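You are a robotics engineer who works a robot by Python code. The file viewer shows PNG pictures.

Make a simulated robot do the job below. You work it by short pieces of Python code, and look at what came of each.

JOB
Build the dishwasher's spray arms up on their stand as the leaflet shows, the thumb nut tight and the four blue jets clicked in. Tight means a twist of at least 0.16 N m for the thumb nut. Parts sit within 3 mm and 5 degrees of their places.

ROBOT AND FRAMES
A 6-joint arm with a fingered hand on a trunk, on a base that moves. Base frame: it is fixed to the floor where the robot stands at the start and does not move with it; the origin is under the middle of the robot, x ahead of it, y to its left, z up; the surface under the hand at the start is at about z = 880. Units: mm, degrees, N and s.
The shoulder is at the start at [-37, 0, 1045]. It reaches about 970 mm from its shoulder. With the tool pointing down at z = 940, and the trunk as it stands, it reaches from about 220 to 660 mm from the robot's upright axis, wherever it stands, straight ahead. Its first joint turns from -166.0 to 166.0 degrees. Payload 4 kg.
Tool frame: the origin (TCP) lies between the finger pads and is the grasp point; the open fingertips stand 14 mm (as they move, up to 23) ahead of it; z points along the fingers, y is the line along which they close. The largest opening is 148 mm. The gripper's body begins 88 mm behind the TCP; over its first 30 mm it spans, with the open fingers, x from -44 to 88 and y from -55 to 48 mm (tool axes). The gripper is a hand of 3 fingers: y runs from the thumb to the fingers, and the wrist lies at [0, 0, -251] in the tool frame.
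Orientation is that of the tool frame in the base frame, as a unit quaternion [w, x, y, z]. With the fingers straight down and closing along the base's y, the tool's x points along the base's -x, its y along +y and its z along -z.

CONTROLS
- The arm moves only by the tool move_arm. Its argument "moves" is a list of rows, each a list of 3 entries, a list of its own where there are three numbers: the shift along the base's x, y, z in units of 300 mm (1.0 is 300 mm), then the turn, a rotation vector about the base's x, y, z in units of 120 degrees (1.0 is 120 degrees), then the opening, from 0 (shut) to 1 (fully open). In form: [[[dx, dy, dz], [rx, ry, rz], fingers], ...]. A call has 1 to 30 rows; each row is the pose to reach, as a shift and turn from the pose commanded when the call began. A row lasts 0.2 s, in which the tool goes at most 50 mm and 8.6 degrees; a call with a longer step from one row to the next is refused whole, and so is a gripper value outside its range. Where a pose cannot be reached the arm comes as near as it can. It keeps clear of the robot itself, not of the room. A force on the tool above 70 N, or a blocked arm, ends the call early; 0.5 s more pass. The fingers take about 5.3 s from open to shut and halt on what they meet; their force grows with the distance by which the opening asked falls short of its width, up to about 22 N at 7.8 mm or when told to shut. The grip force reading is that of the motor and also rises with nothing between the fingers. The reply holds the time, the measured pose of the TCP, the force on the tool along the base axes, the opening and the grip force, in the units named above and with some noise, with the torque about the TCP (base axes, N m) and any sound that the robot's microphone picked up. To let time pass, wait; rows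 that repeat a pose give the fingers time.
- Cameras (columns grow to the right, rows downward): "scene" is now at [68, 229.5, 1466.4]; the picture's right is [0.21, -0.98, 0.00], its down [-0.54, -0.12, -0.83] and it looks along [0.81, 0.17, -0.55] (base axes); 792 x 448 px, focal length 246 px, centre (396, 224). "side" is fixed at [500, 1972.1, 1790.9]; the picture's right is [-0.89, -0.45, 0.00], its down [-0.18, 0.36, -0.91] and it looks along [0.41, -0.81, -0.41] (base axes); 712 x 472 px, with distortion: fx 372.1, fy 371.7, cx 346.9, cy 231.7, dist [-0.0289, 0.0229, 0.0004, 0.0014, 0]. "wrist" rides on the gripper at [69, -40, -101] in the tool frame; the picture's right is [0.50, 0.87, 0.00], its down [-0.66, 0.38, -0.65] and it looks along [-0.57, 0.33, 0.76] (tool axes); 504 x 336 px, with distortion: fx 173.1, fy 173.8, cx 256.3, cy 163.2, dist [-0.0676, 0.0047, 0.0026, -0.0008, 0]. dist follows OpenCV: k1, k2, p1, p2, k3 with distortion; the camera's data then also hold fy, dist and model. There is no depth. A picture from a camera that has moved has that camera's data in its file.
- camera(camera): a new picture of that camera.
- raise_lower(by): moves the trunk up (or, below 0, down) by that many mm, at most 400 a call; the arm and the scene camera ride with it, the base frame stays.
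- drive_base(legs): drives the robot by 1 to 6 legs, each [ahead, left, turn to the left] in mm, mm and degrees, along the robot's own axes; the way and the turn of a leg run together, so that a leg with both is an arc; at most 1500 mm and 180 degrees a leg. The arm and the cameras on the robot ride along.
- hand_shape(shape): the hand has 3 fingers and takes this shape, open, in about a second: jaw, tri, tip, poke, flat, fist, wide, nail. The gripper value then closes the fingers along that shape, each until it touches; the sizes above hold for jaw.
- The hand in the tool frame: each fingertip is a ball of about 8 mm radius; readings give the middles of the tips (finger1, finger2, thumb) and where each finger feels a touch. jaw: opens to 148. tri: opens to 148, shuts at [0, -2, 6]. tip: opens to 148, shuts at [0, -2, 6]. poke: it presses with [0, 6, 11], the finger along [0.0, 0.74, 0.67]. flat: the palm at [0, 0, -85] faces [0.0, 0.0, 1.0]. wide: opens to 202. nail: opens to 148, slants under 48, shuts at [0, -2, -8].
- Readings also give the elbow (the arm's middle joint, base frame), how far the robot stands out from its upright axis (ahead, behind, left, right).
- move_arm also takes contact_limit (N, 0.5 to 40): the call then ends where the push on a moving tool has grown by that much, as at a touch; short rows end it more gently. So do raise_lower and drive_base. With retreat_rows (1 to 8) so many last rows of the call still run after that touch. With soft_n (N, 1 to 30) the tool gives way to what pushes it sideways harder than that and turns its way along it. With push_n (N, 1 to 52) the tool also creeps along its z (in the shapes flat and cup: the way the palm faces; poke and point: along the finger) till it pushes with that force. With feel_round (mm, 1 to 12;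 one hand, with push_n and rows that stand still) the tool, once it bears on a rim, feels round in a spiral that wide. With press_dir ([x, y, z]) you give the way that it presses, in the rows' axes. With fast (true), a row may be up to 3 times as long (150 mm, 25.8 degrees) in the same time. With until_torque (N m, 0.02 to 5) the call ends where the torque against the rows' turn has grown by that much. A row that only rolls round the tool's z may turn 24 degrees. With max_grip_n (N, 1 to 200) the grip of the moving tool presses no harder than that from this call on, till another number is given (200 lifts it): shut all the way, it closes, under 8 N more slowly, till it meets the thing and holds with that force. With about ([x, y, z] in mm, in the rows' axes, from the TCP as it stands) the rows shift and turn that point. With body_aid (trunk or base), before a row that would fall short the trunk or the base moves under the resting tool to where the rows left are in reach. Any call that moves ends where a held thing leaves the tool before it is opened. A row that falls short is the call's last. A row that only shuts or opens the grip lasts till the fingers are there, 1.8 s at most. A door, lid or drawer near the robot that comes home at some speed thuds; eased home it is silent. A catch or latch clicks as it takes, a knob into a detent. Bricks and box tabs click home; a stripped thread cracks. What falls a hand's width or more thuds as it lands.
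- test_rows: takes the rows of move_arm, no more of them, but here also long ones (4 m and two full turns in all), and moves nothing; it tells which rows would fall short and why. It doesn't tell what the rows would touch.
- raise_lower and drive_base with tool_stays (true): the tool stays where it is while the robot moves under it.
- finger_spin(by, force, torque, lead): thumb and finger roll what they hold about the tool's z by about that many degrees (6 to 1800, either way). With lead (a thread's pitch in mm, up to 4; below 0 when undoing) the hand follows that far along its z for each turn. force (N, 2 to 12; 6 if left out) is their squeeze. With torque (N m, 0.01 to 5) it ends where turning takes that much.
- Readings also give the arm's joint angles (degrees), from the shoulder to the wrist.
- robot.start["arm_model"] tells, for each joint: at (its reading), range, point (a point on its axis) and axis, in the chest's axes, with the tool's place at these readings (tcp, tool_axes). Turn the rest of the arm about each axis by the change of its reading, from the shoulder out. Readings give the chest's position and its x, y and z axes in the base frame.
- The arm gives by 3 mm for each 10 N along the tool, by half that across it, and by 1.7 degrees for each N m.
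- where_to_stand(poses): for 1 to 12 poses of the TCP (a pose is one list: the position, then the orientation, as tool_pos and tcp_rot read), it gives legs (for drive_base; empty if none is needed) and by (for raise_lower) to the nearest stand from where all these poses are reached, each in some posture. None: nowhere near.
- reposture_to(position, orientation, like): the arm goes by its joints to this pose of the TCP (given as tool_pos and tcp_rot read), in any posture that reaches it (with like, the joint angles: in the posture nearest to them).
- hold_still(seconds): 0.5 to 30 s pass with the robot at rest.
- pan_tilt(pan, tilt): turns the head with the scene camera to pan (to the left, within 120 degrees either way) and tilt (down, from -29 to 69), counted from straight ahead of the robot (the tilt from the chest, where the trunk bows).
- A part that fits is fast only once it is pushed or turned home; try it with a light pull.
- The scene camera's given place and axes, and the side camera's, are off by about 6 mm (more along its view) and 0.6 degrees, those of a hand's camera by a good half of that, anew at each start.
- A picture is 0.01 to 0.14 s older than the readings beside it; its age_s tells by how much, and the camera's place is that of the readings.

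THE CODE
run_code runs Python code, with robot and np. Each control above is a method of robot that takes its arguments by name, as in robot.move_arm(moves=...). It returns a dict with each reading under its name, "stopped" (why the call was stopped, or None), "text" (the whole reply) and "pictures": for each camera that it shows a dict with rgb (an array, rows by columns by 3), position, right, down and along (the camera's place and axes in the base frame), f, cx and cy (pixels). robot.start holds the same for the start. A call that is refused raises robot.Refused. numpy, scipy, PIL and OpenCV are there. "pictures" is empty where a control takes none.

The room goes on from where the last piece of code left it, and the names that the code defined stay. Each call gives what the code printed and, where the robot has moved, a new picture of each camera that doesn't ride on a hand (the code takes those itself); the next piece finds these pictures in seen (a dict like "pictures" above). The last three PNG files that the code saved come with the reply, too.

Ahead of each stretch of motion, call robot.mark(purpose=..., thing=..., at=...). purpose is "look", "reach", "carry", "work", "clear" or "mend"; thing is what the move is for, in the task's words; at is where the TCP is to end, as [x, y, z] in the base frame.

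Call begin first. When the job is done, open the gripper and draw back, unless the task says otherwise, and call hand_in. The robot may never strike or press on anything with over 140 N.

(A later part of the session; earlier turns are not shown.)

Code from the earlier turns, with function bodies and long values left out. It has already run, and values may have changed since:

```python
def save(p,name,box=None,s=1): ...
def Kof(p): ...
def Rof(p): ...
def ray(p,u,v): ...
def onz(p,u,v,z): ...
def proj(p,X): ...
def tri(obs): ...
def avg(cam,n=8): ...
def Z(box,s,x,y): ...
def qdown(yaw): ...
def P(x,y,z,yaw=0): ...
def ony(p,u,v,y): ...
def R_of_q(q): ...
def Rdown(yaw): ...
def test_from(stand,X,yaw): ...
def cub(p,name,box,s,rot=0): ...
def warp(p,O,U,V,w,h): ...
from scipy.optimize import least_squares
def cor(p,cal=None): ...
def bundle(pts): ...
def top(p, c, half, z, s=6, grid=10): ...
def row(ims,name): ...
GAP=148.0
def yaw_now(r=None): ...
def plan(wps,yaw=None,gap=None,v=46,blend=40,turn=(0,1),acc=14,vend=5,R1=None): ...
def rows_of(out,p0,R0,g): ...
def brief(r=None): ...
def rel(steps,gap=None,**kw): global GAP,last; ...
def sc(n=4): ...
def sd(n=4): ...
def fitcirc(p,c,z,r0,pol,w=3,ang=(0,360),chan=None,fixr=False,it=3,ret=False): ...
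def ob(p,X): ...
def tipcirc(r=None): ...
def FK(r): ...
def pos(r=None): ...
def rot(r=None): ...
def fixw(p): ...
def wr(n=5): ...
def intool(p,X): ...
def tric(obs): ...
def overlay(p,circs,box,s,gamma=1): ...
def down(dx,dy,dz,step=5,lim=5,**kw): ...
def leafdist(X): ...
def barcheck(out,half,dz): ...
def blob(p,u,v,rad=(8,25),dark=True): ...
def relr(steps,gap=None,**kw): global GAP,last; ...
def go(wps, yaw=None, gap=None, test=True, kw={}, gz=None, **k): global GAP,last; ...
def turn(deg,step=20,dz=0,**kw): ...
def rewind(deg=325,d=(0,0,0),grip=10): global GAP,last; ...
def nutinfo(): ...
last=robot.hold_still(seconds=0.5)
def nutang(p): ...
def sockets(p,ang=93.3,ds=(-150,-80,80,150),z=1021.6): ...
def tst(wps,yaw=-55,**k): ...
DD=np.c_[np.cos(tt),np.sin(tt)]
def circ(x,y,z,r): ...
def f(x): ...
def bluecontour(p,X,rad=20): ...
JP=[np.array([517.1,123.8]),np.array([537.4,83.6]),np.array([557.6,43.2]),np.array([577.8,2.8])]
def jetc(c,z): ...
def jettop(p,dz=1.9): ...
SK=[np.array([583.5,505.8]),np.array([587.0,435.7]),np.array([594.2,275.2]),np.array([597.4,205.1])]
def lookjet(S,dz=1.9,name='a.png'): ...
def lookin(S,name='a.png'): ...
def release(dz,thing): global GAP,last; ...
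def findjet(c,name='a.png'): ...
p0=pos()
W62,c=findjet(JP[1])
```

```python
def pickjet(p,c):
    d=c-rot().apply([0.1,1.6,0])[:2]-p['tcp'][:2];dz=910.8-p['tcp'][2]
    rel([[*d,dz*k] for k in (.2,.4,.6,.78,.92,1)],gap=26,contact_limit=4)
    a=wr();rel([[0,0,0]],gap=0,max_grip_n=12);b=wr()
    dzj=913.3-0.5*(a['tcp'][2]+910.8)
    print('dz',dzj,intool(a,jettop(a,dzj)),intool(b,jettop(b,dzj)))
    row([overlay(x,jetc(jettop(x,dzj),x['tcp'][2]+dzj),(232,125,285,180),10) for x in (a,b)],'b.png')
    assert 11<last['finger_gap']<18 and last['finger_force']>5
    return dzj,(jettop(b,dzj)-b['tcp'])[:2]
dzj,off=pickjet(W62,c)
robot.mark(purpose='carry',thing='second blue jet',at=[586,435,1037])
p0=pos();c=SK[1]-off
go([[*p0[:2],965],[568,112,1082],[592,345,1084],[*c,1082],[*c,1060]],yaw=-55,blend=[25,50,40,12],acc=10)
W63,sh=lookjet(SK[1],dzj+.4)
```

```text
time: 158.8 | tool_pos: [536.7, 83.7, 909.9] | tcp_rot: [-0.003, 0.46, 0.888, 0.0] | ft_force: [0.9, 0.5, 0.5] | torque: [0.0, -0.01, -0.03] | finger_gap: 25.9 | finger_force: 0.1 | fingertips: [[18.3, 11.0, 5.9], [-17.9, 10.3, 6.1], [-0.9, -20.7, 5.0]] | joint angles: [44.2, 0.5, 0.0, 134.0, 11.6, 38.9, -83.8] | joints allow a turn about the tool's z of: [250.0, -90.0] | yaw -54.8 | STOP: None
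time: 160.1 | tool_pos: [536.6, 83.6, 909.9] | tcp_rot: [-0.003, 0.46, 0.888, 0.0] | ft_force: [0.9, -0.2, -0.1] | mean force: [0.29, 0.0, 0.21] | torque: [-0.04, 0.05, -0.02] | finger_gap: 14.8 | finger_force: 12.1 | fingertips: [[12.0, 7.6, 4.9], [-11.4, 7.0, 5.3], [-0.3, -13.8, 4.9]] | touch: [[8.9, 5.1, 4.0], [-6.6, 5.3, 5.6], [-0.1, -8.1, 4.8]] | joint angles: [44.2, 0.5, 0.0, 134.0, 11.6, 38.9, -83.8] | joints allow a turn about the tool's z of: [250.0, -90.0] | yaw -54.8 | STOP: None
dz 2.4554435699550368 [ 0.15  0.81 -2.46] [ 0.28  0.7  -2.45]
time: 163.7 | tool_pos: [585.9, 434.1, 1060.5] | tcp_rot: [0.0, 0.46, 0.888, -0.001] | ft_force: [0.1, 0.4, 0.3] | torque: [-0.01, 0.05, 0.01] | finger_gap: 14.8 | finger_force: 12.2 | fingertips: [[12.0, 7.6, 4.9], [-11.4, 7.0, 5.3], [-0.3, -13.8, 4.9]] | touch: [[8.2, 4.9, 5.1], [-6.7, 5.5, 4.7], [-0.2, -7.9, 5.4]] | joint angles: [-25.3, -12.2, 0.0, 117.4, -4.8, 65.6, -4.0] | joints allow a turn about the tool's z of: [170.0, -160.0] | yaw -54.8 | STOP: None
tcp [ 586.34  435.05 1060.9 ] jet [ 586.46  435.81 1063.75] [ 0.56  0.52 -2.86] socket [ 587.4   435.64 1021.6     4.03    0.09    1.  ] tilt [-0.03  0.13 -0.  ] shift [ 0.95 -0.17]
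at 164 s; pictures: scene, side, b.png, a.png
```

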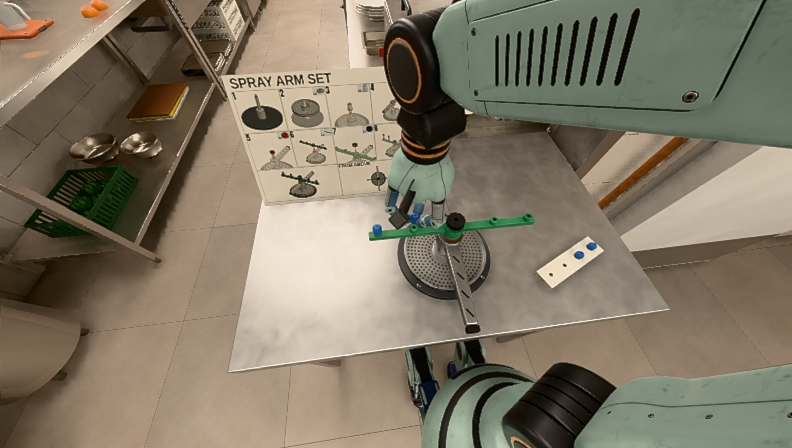

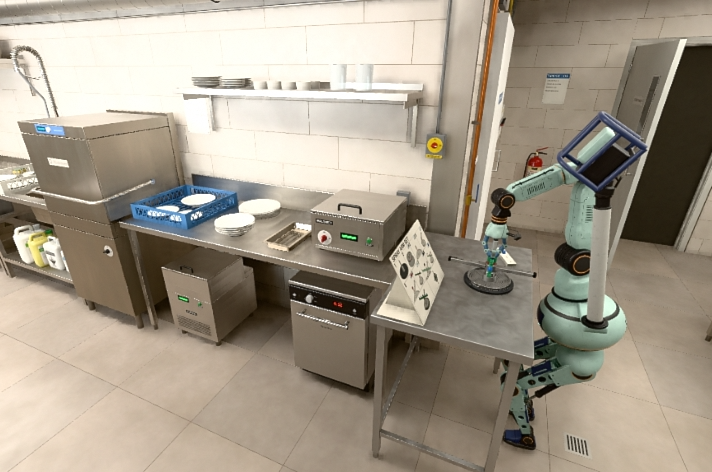

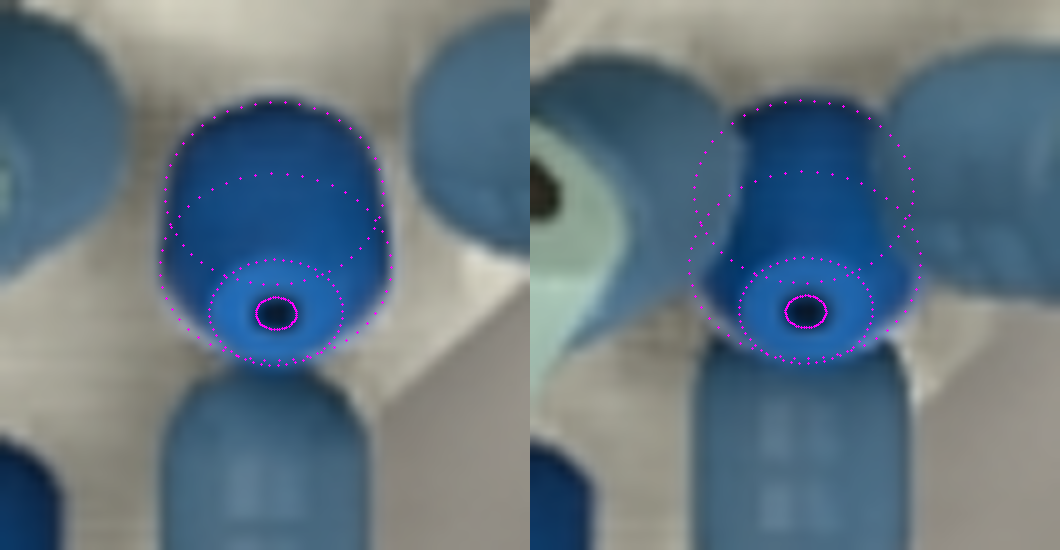

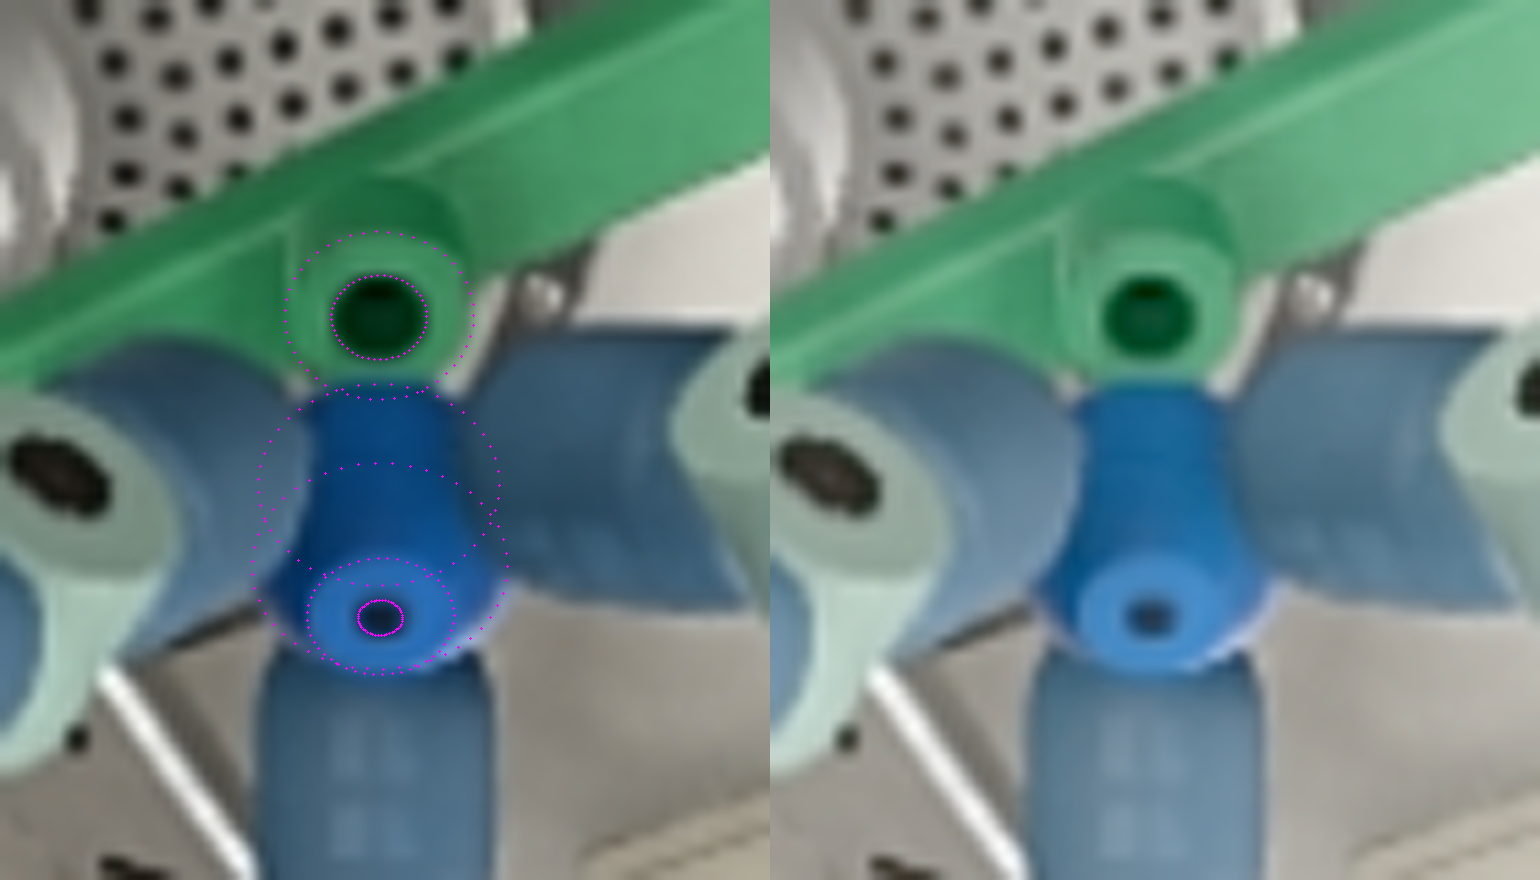

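```python
def pressjet(p,sh,dzj,over,thing):
    lev=1038.2-dzj;D=lev-p['tcp'][2]
    robot.mark(purpose='work',thing=thing,at=[round(p['tcp'][0]+sh[0]),round(p['tcp'][1]+sh[1]),round(lev-over+2)])
    zs=list(np.linspace(0,D+13,4)[1:])+list(np.linspace(D+13,D,6)[1:])+list(np.linspace(D,D-over,int(np.ceil(over/1.3))+1)[1:])
    rel([[sh[0],sh[1],z] for z in zs],contact_limit=10)
    return 'snap' in last['text']
SK[1]=np.array([587.2,435.65])
ok=pressjet(W63,(0.5,-0.05),dzj,6.5,'second blue jet');print(ok)
W64=lookin(SK[1])
```

```text
time: 166.6 | tool_pos: [587.4, 435.9, 1029.7] | tcp_rot: [0.0, 0.46, 0.888, -0.001] | ft_force: [0.7, 1.0, 7.2] | torque: [-0.05, 0.02, 0.01] | finger_gap: 15.2 | finger_force: 12.3 | fingertips: [[12.3, 8.3, 5.7], [-11.4, 7.0, 5.3], [0.1, -13.0, 4.8]] | touch: [[9.1, 5.4, 4.8], [-7.7, 5.4, 5.4], [0.2, -8.5, 5.0]] | joint angles: [-24.9, -10.4, 0.0, 120.8, -5.0, 60.4, -4.0] | joints allow a turn about the tool's z of: [170.0, -160.0] | heard: snap | yaw -54.8 | STOP: None
True
tcp [ 586.7   435.34 1030.68] jet in tool [-0.24  1.66 -1.9 ] top on the socket axis [ 587.52  436.4  1033.51]
at 167 s; pictures: scene, side, a.png
```

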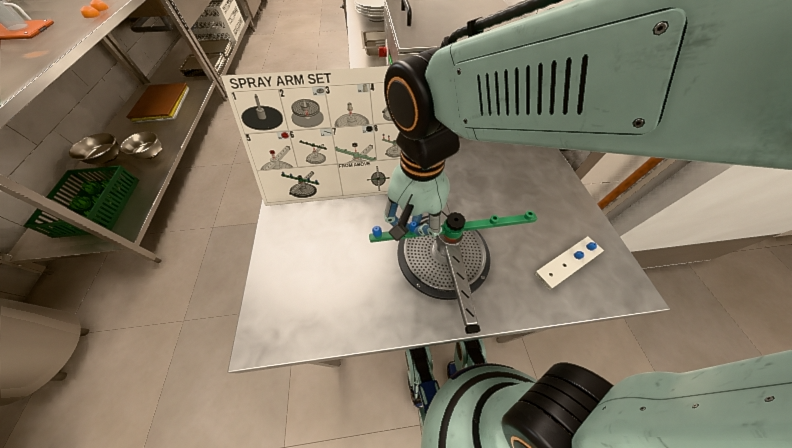

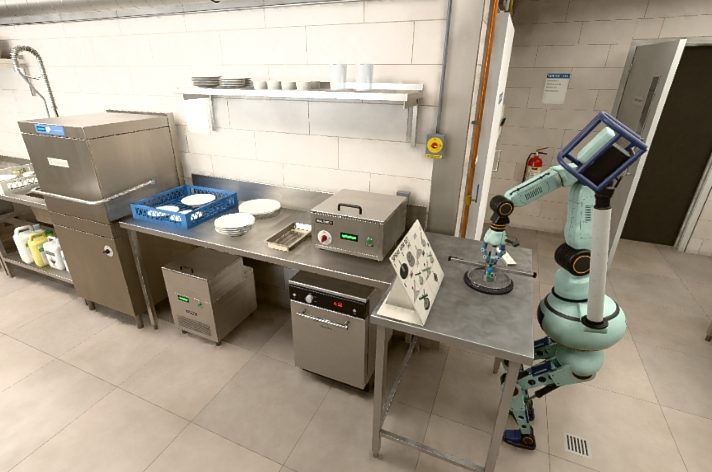

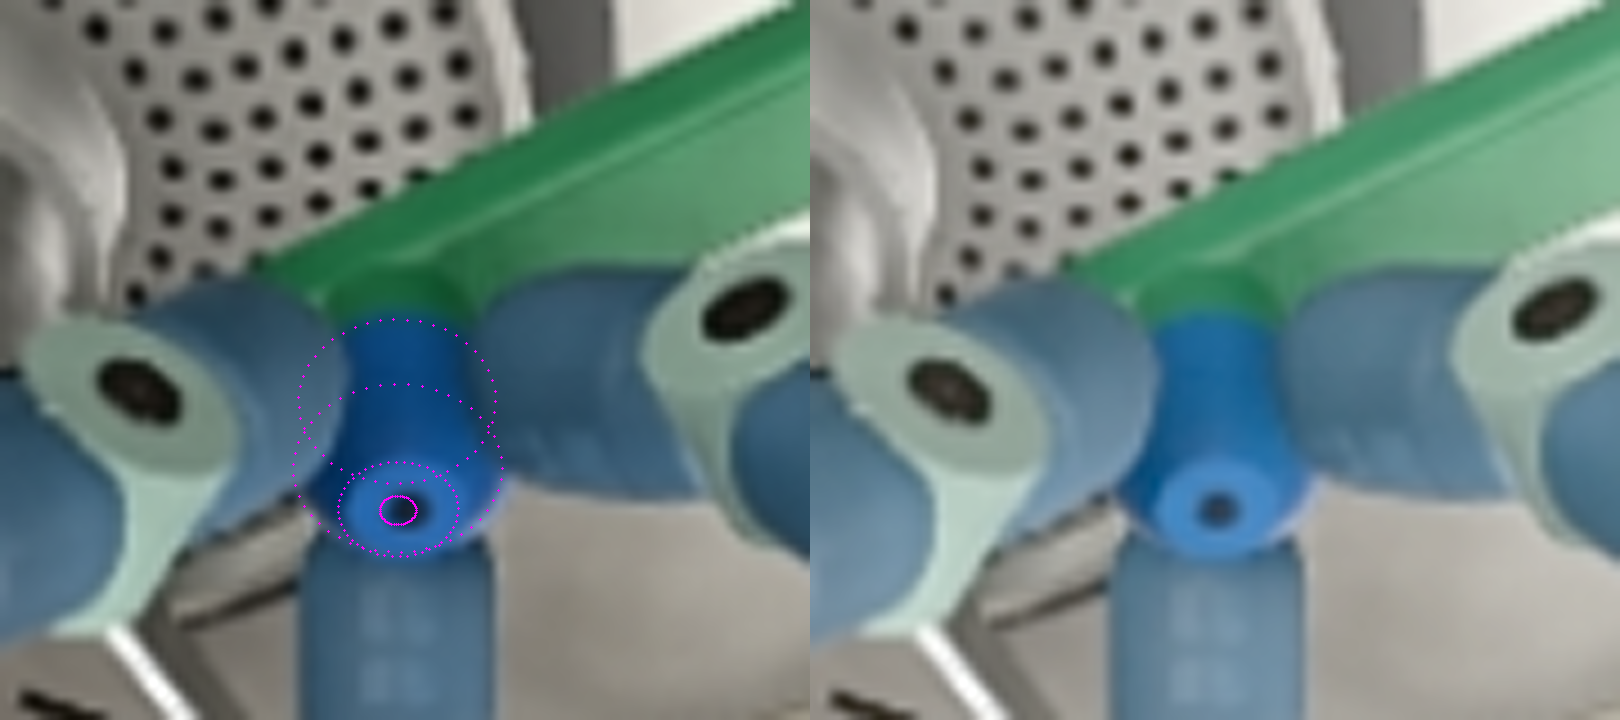

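```python
rel([[0,0,3],[0,-.2,6.5],[0,-.6,8.5],[0,-1,10]])
W65=lookin(SK[1])
```

```text
time: 167.7 | tool_pos: [587.6, 432.5, 1037.0] | tcp_rot: [-0.001, 0.46, 0.888, 0.0] | ft_force: [-0.1, -1.2, -0.9] | torque: [-0.01, 0.02, 0.06] | finger_gap: 15.2 | finger_force: 11.9 | fingertips: [[12.9, 7.0, 4.5], [-11.4, 7.0, 5.3], [0.1, -14.3, 4.6]] | touch: [[8.1, 5.2, 5.5], [-7.5, 5.6, 5.2], [0.3, -8.9, 4.9]] | joint angles: [-24.7, -11.0, 0.0, 120.1, -4.9, 61.7, -4.3] | joints allow a turn about the tool's z of: [170.0, -160.0] | yaw -54.8 | STOP: None
tcp [ 586.8   433.55 1038.11] jet in tool [-0.44  0.87 -1.9 ] top on the socket axis [ 586.57  434.23 1041.68]
at 168 s; pictures: scene, side, a.png
```

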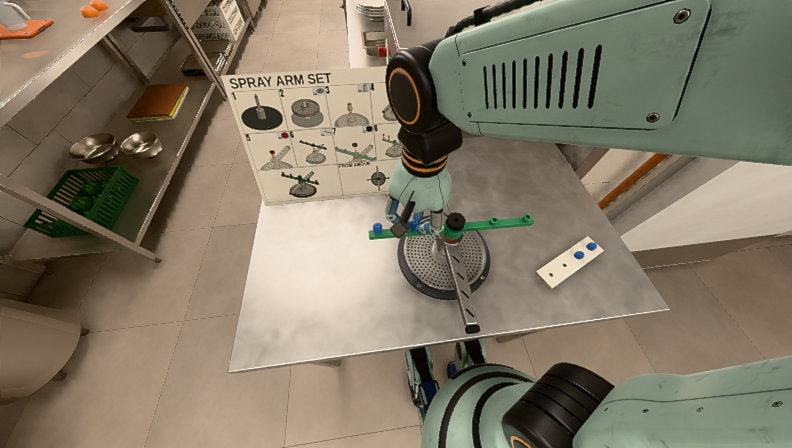

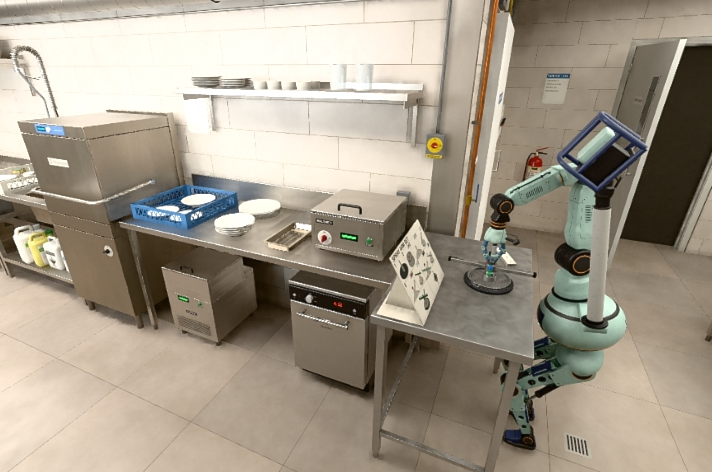

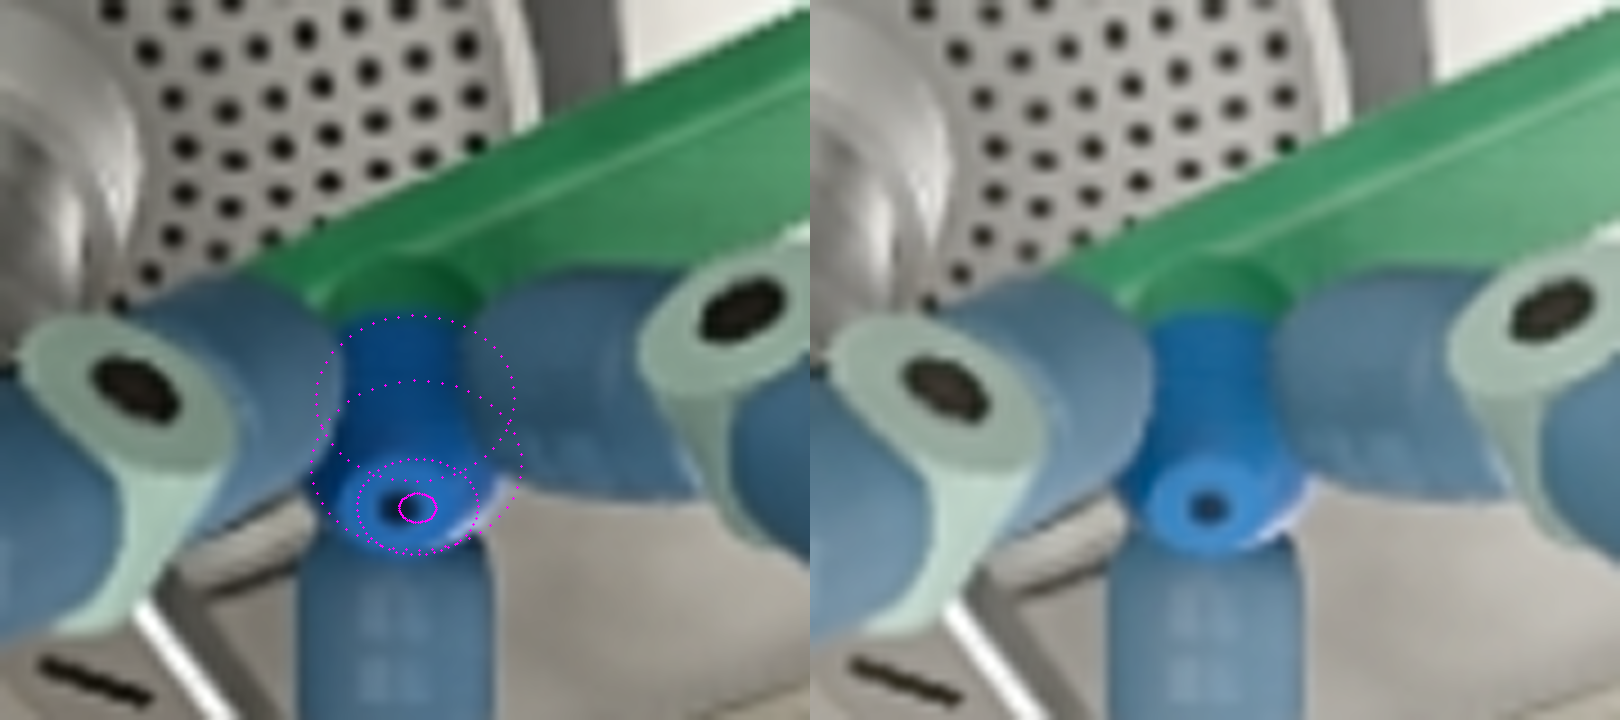

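```python
def release(d,thing):
    global last,GAP
    p=pos();robot.mark(purpose='clear',thing=thing,at=[round(p[0]),round(p[1]),1070]);d=[a/300 for a in d]
    GAP=28;last=robot.move_arm(moves=[[d,[0,0,0],0.],[d,[0,0,0],GAP/148]]);brief()
release([0,1,-2.8],'second blue jet')
W66=lookin(SK[1],'b.png')
robot.mark(purpose='reach',thing='third blue jet',at=[556,43,911])
p0=pos();c=JP[2]-[1.5,.5]
go([[*p0[:2],1078],[592,345,1078],[572,115,1070],[*c,970],[*c,936]],yaw=-55,blend=[18,40,50,16])
W67,c=findjet(JP[2])
```

```text
time: 169.0 | tool_pos: [587.1, 435.2, 1034.0] | tcp_rot: [0.0, 0.46, 0.888, -0.001] | ft_force: [0.2, 0.2, -0.4] | torque: [-0.01, -0.07, -0.01] | finger_gap: 29.0 | finger_force: 0.0 | fingertips: [[18.5, 9.3, 4.8], [-19.4, 11.8, 6.3], [1.5, -22.7, 7.0]] | joint angles: [-24.9, -10.7, 0.0, 120.3, -4.9, 61.2, -4.1] | joints allow a turn about the tool's z of: [170.0, -160.0] | yaw -54.8 | STOP: None
tcp [ 586.73  435.23 1035.21] jet in tool [-0.15  0.73 -1.9 ] top on the socket axis [ 587.19  435.63 1037.42]
time: 172.4 | tool_pos: [556.5, 41.4, 936.1] | tcp_rot: [0.001, 0.464, 0.886, -0.001] | ft_force: [-0.8, -0.2, -0.3] | torque: [-0.02, -0.02, 0.01] | finger_gap: 29.2 | finger_force: 0.1 | fingertips: [[18.4, 10.6, 5.3], [-19.4, 11.8, 6.3], [1.5, -22.7, 7.0]] | joint angles: [47.8, 2.9, 0.0, 125.5, 10.8, 44.9, -85.5] | joints allow a turn about the tool's z of: [250.0, -80.0] | yaw -55.3 | STOP: None
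jet [557.39  43.52] 0.14501676157611065 tcp [556.24  42.19 936.81]
at 172 s; pictures: scene, side, b.png, a.png
```

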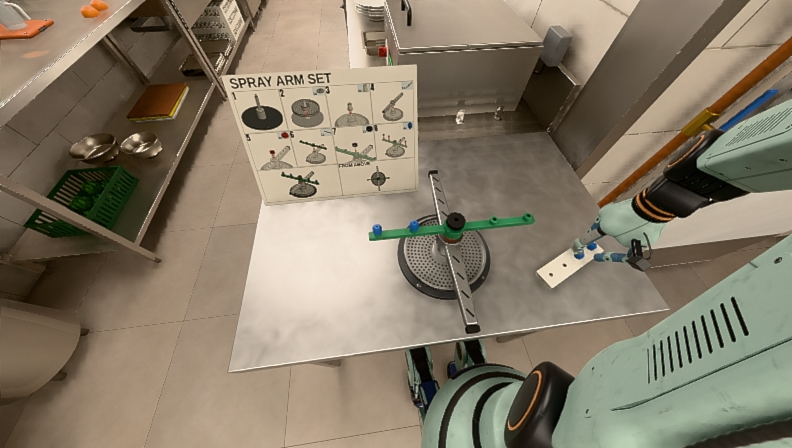

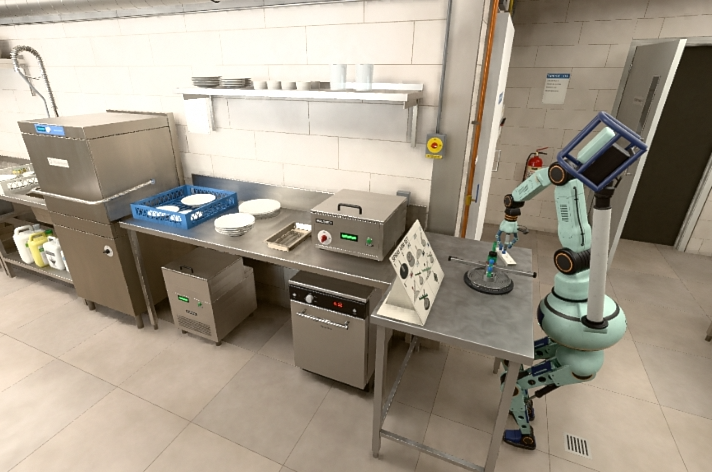

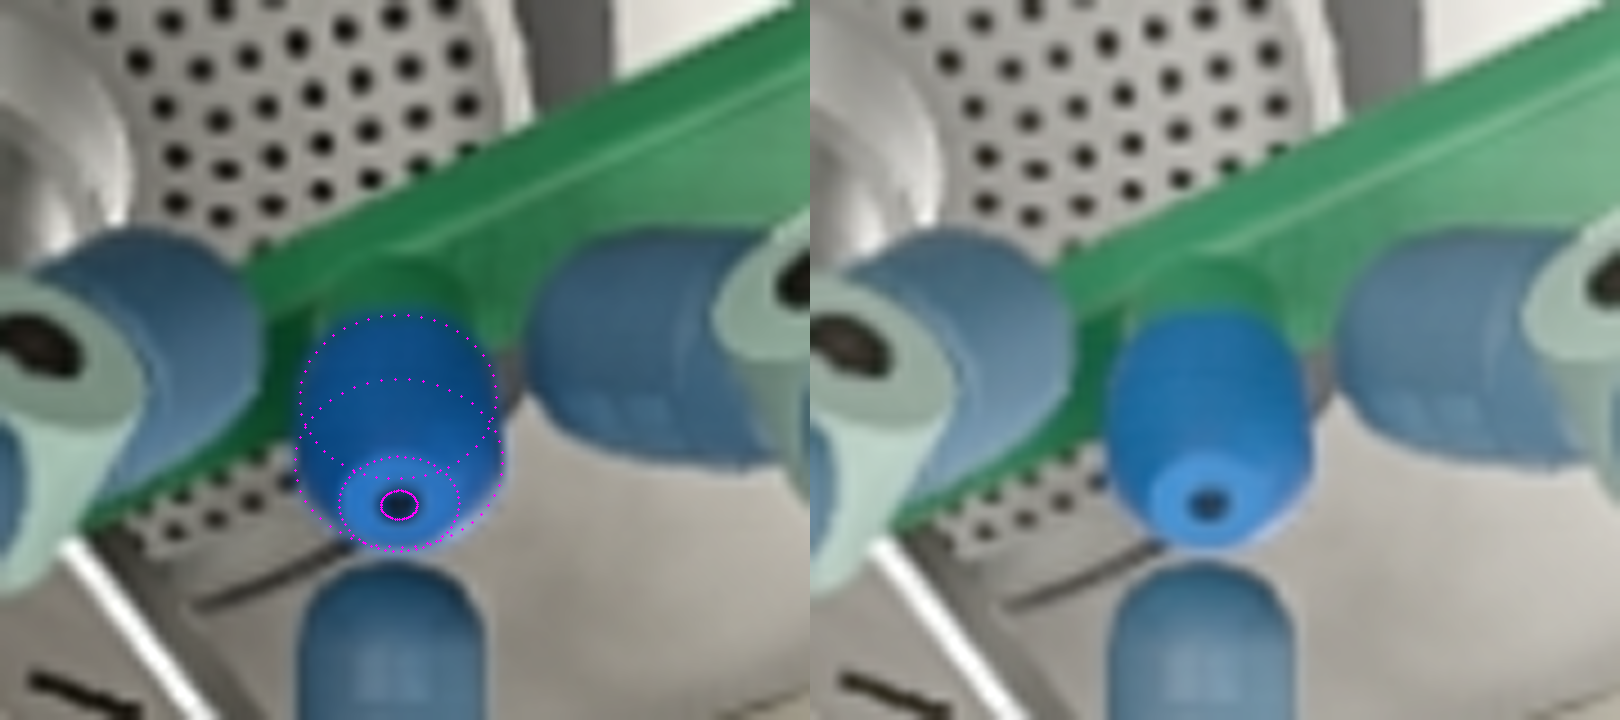

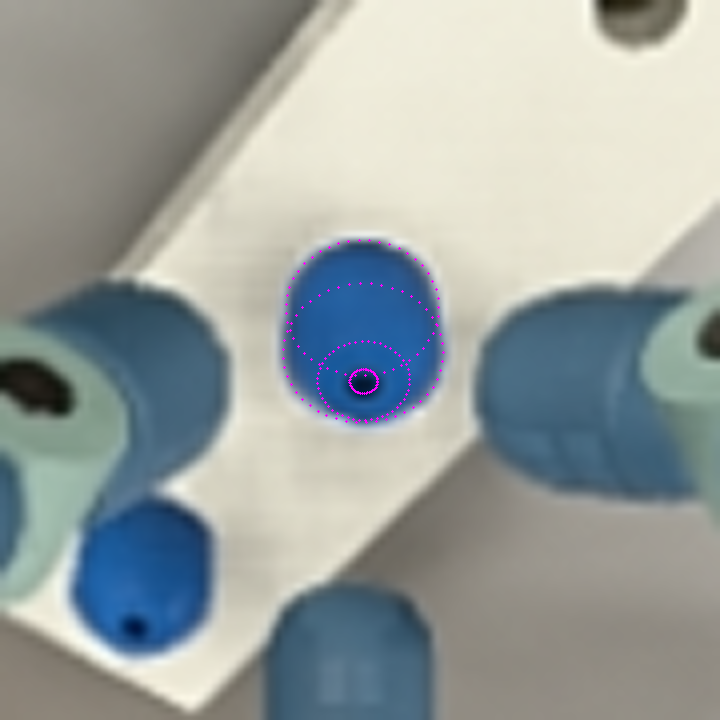

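```python
dzj,off=pickjet(W67,c);ff=last['finger_force']
robot.mark(purpose='carry',thing='third blue jet',at=[593,275,1037])
p0=pos();c=SK[2]-off
go([[*p0[:2],965],[574,112,1080],[*c,1082],[*c,1060]],yaw=-55,blend=[25,50,12],acc=10)
if ff<10.5: dzj+=.4
W68,sh=lookjet(SK[2],dzj)
```

```text
time: 174.1 | tool_pos: [556.4, 43.2, 910.5] | tcp_rot: [0.001, 0.464, 0.886, -0.001] | ft_force: [0.0, -1.2, -0.2] | torque: [0.0, 0.01, 0.01] | finger_gap: 25.1 | finger_force: 0.1 | fingertips: [[18.0, 10.7, 5.7], [-18.0, 11.2, 5.7], [0.0, -20.9, 6.5]] | joint angles: [47.2, 5.6, 0.0, 127.3, 11.7, 40.4, -86.1] | joints allow a turn about the tool's z of: [260.0, -80.0] | yaw -55.3 | STOP: None
time: 175.4 | tool_pos: [556.5, 43.1, 910.5] | tcp_rot: [0.001, 0.464, 0.886, -0.001] | ft_force: [0.2, -0.1, 0.6] | mean force: [-0.09, -0.05, 0.36] | torque: [0.01, 0.0, -0.02] | finger_gap: 16.0 | finger_force: 12.0 | fingertips: [[12.3, 7.4, 5.3], [-13.0, 6.7, 5.1], [-0.6, -13.6, 5.4]] | touch: [[6.2, 5.0, 5.5], [-7.9, 4.4, 5.0], [-0.6, -9.3, 5.6]] | joint angles: [47.2, 5.6, 0.0, 127.3, 11.7, 40.4, -86.1] | joints allow a turn about the tool's z of: [260.0, -80.0] | yaw -55.3 | STOP: None
dz 2.445720094801345 [-0.91  1.79 -2.44] [-0.94  0.31 -2.44]
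time: 178.5 | tool_pos: [594.5, 275.8, 1059.4] | tcp_rot: [0.0, 0.46, 0.888, 0.002] | ft_force: [-0.7, -0.4, 0.1] | torque: [0.02, 0.03, -0.03] | finger_gap: 16.1 | finger_force: 12.2 | fingertips: [[12.3, 7.4, 5.3], [-12.4, 7.2, 4.8], [-0.6, -13.6, 5.4]] | touch: [[6.9, 4.3, 5.0], [-8.8, 5.6, 5.1], [0.7, -9.3, 5.6]] | joint angles: [6.7, -17.1, 0.0, 121.8, 1.5, 64.9, -38.3] | joints allow a turn about the tool's z of: [210.0, -130.0] | yaw -54.7 | STOP: None
tcp [ 594.83  275.72 1059.54] jet [ 595.8   275.25 1061.98] [-0.94  0.52 -2.45] socket [ 595.61  275.57 1021.6     4.02    0.09    1.  ] tilt [ 0.15 -0.1   0.  ] shift [-0.18  0.32]
at 178 s; pictures: scene, side, b.png, a.png
```

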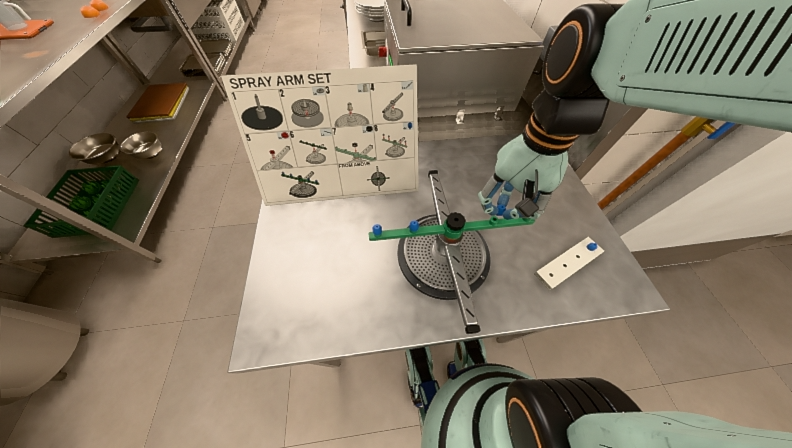

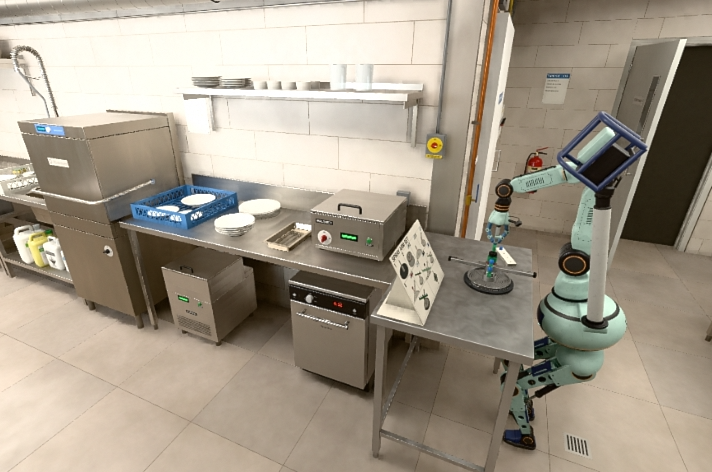

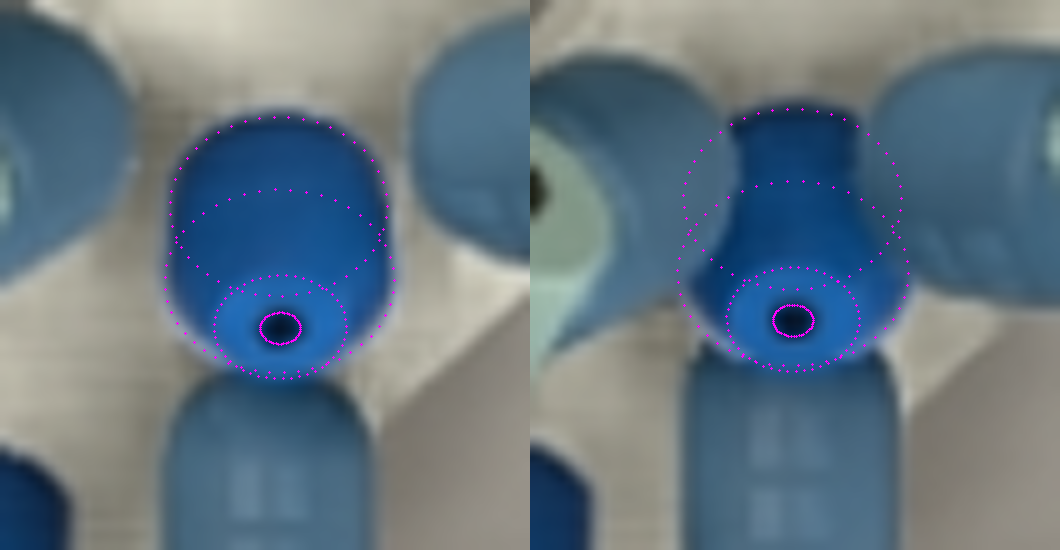

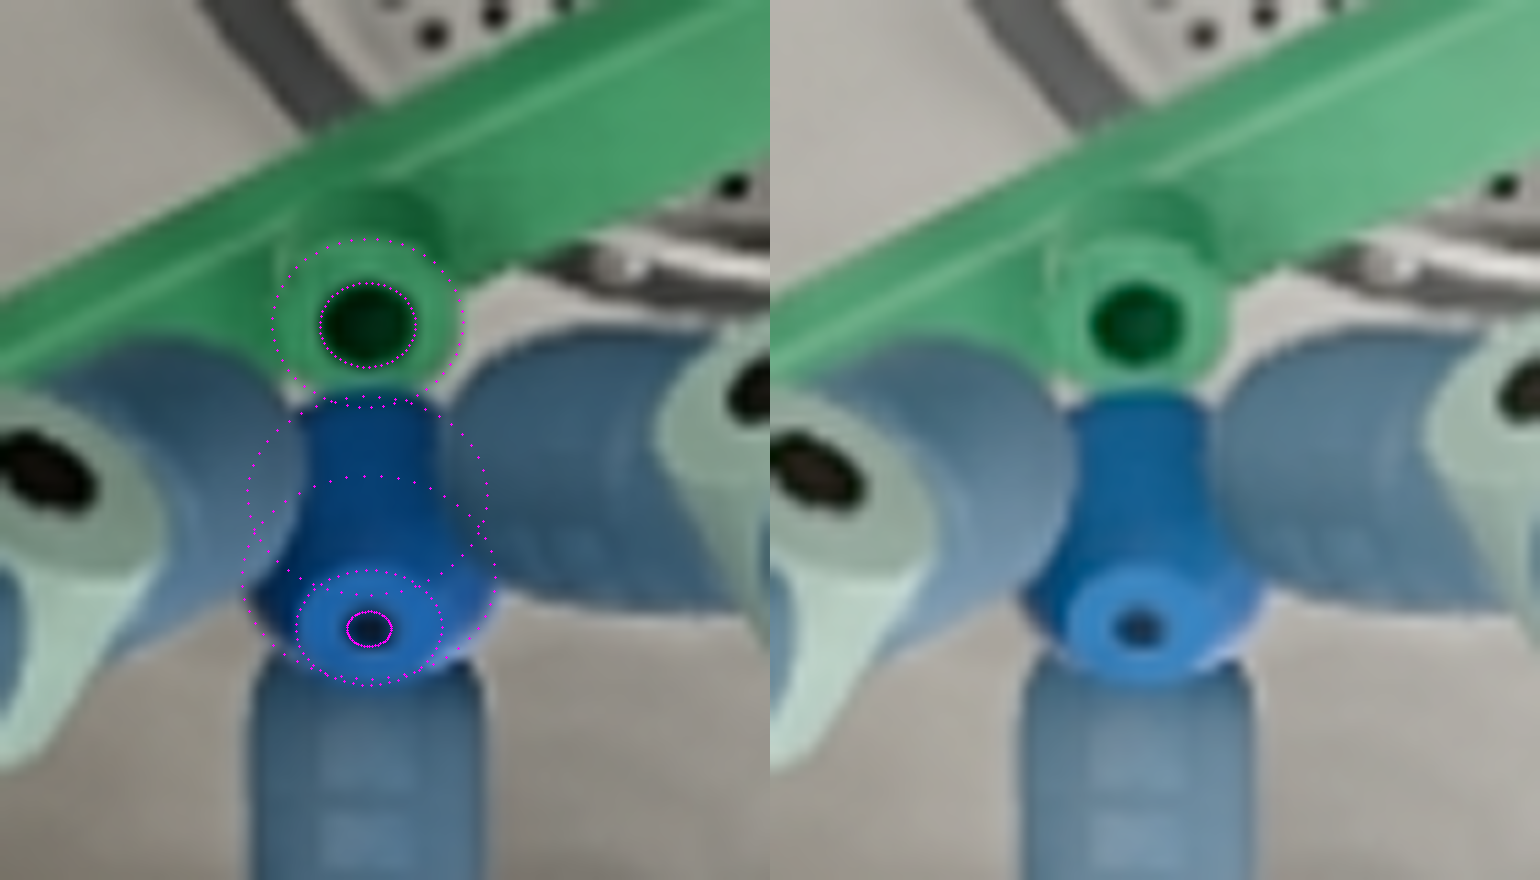

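```python
SK[2]=np.array([595.4,275.55])
ok=pressjet(W68,(0,0.2),dzj,6.5,'third blue jet');print(ok)
W69=lookin(SK[2],'b.png')
if ok:
    rel([[0,0,3],[0,.2,6.5],[0,.6,8.5],[0,1,10]])
    W70=lookin(SK[2])
```

```text
time: 181.4 | tool_pos: [593.4, 274.4, 1031.6] | tcp_rot: [0.001, 0.46, 0.888, 0.002] | ft_force: [0.5, -4.7, 5.4] | torque: [-0.01, 0.0, 0.04] | finger_gap: 16.8 | finger_force: 12.1 | fingertips: [[11.3, 7.4, 5.4], [-13.1, 7.4, 5.3], [-0.6, -13.6, 5.4]] | touch: [[7.0, 5.2, 4.8], [-7.6, 5.7, 4.9], [-0.1, -9.9, 5.4]] | joint angles: [6.7, -15.6, 0.0, 125.4, 1.5, 59.7, -38.3] | joints allow a turn about the tool's z of: [210.0, -130.0] | heard: snap | yaw -54.8 | STOP: None
True
tcp [ 593.55  274.35 1031.23] jet in tool [-2.37  1.28 -1.89] top on the socket axis [ 594.6   273.76 1034.95]
time: 182.4 | tool_pos: [594.5, 276.2, 1039.1] | tcp_rot: [0.0, 0.46, 0.888, 0.002] | ft_force: [0.2, -2.1, -1.0] | torque: [-0.07, 0.01, -0.01] | finger_gap: 16.3 | finger_force: 11.7 | fingertips: [[12.3, 8.2, 4.5], [-14.1, 7.9, 4.7], [-0.6, -13.6, 5.4]] | touch: [[6.4, 6.4, 6.1], [-8.3, 5.6, 5.5], [0.3, -7.6, 5.5]] | joint angles: [6.4, -16.1, 0.0, 124.4, 1.4, 61.2, -37.9] | joints allow a turn about the tool's z of: [210.0, -130.0] | yaw -54.8 | STOP: None
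tcp [ 593.92  275.98 1039.58] jet in tool [-1.19  1.77 -1.89] top on the socket axis [ 595.67  276.18 1041.99]
at 182 s; pictures: scene, side, b.png, a.png
```

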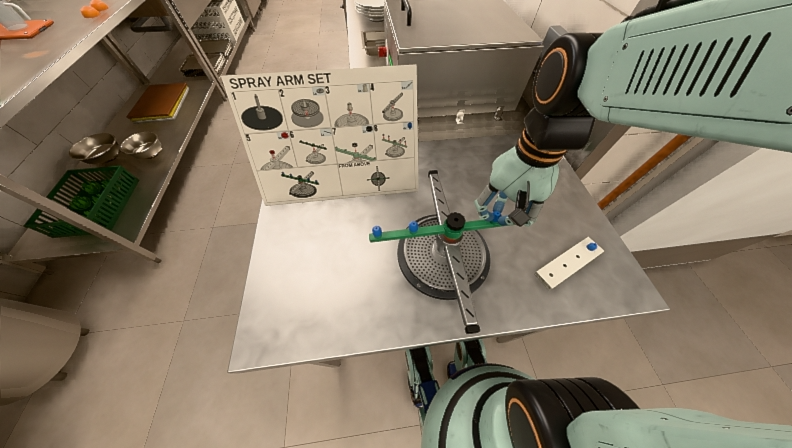

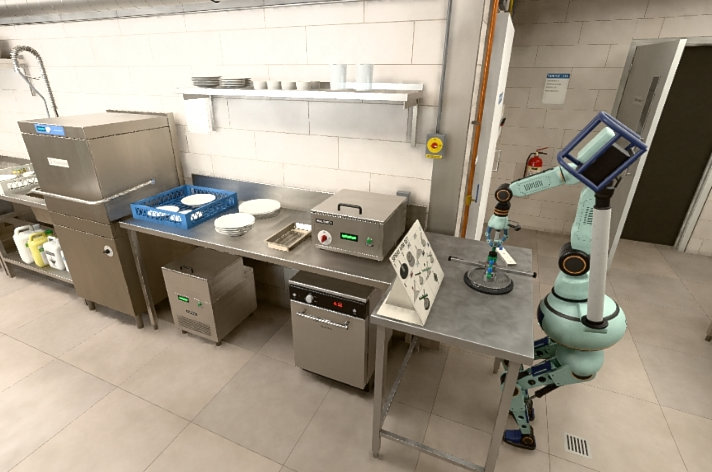

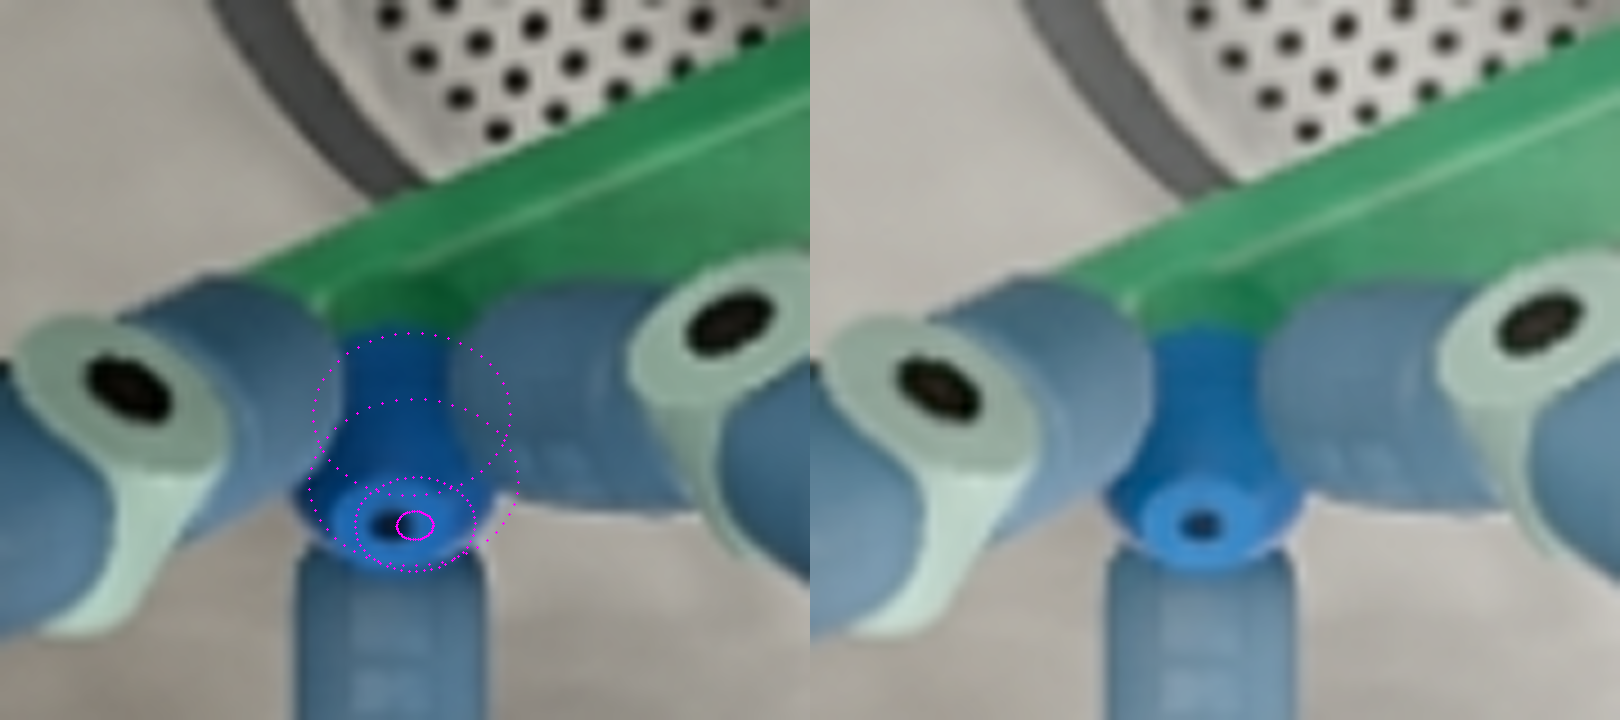

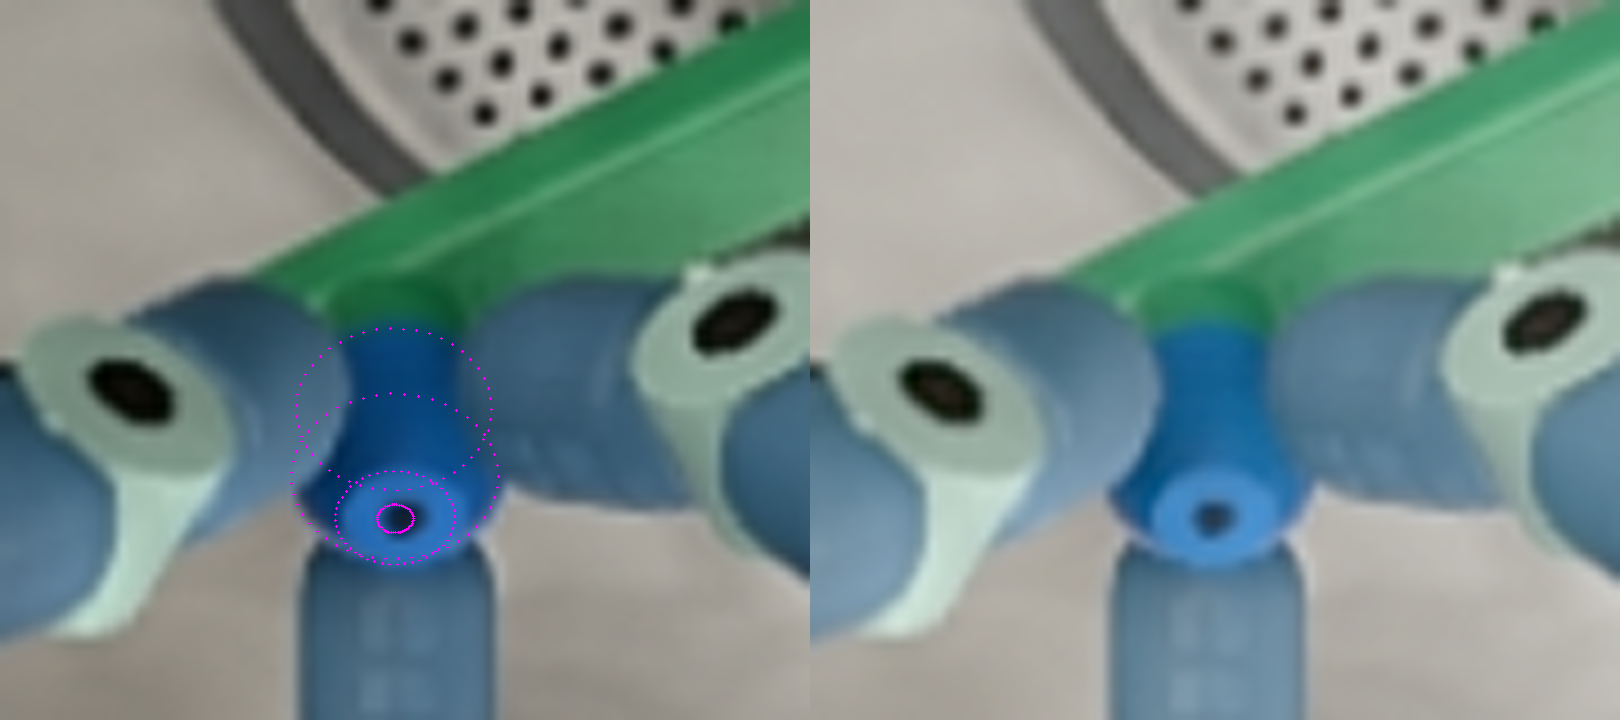

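```python
release([0,-1.3,-4.2],'third blue jet')
W71=lookin(SK[2],'b.png')
robot.mark(purpose='reach',thing='fourth blue jet',at=[577,3,911])
p0=pos();c=JP[3]-[1.0,.5]
go([[*p0[:2],1078],[584,115,1065],[*c,970],[*c,936]],yaw=-55,blend=[18,50,16])
W72,c=findjet(JP[3])
```

```text
time: 183.7 | tool_pos: [595.0, 275.0, 1035.3] | tcp_rot: [0.0, 0.46, 0.888, 0.002] | ft_force: [0.2, 0.4, -0.4] | torque: [-0.01, 0.01, 0.0] | finger_gap: 27.5 | finger_force: 0.0 | fingertips: [[17.3, 11.1, 5.4], [-17.7, 11.2, 6.3], [-0.4, -21.0, 6.1]] | joint angles: [6.7, -15.8, 0.0, 124.9, 1.6, 60.5, -38.4] | joints allow a turn about the tool's z of: [210.0, -130.0] | yaw -54.8 | STOP: None
tcp [ 593.81  275.4  1034.93] jet in tool [-1.36  1.58 -1.9 ] top on the socket axis [ 595.35  275.43 1037.55]
time: 186.4 | tool_pos: [576.1, 2.3, 935.4] | tcp_rot: [-0.001, 0.462, 0.887, 0.0] | ft_force: [0.3, -0.2, 0.1] | torque: [-0.01, 0.0, -0.02] | finger_gap: 27.4 | finger_force: 0.1 | fingertips: [[18.5, 11.2, 5.3], [-17.7, 11.2, 6.3], [-0.6, -22.6, 6.2]] | joint angles: [50.0, 8.7, 0.0, 117.9, 10.9, 47.4, -87.6] | joints allow a turn about the tool's z of: [260.0, -80.0] | yaw -55.2 | STOP: None
jet [575.94   3.55] 0.11079393382164004 tcp [576.1    3.16 935.51]
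at 186 s; pictures: scene, side, b.png, a.png
```

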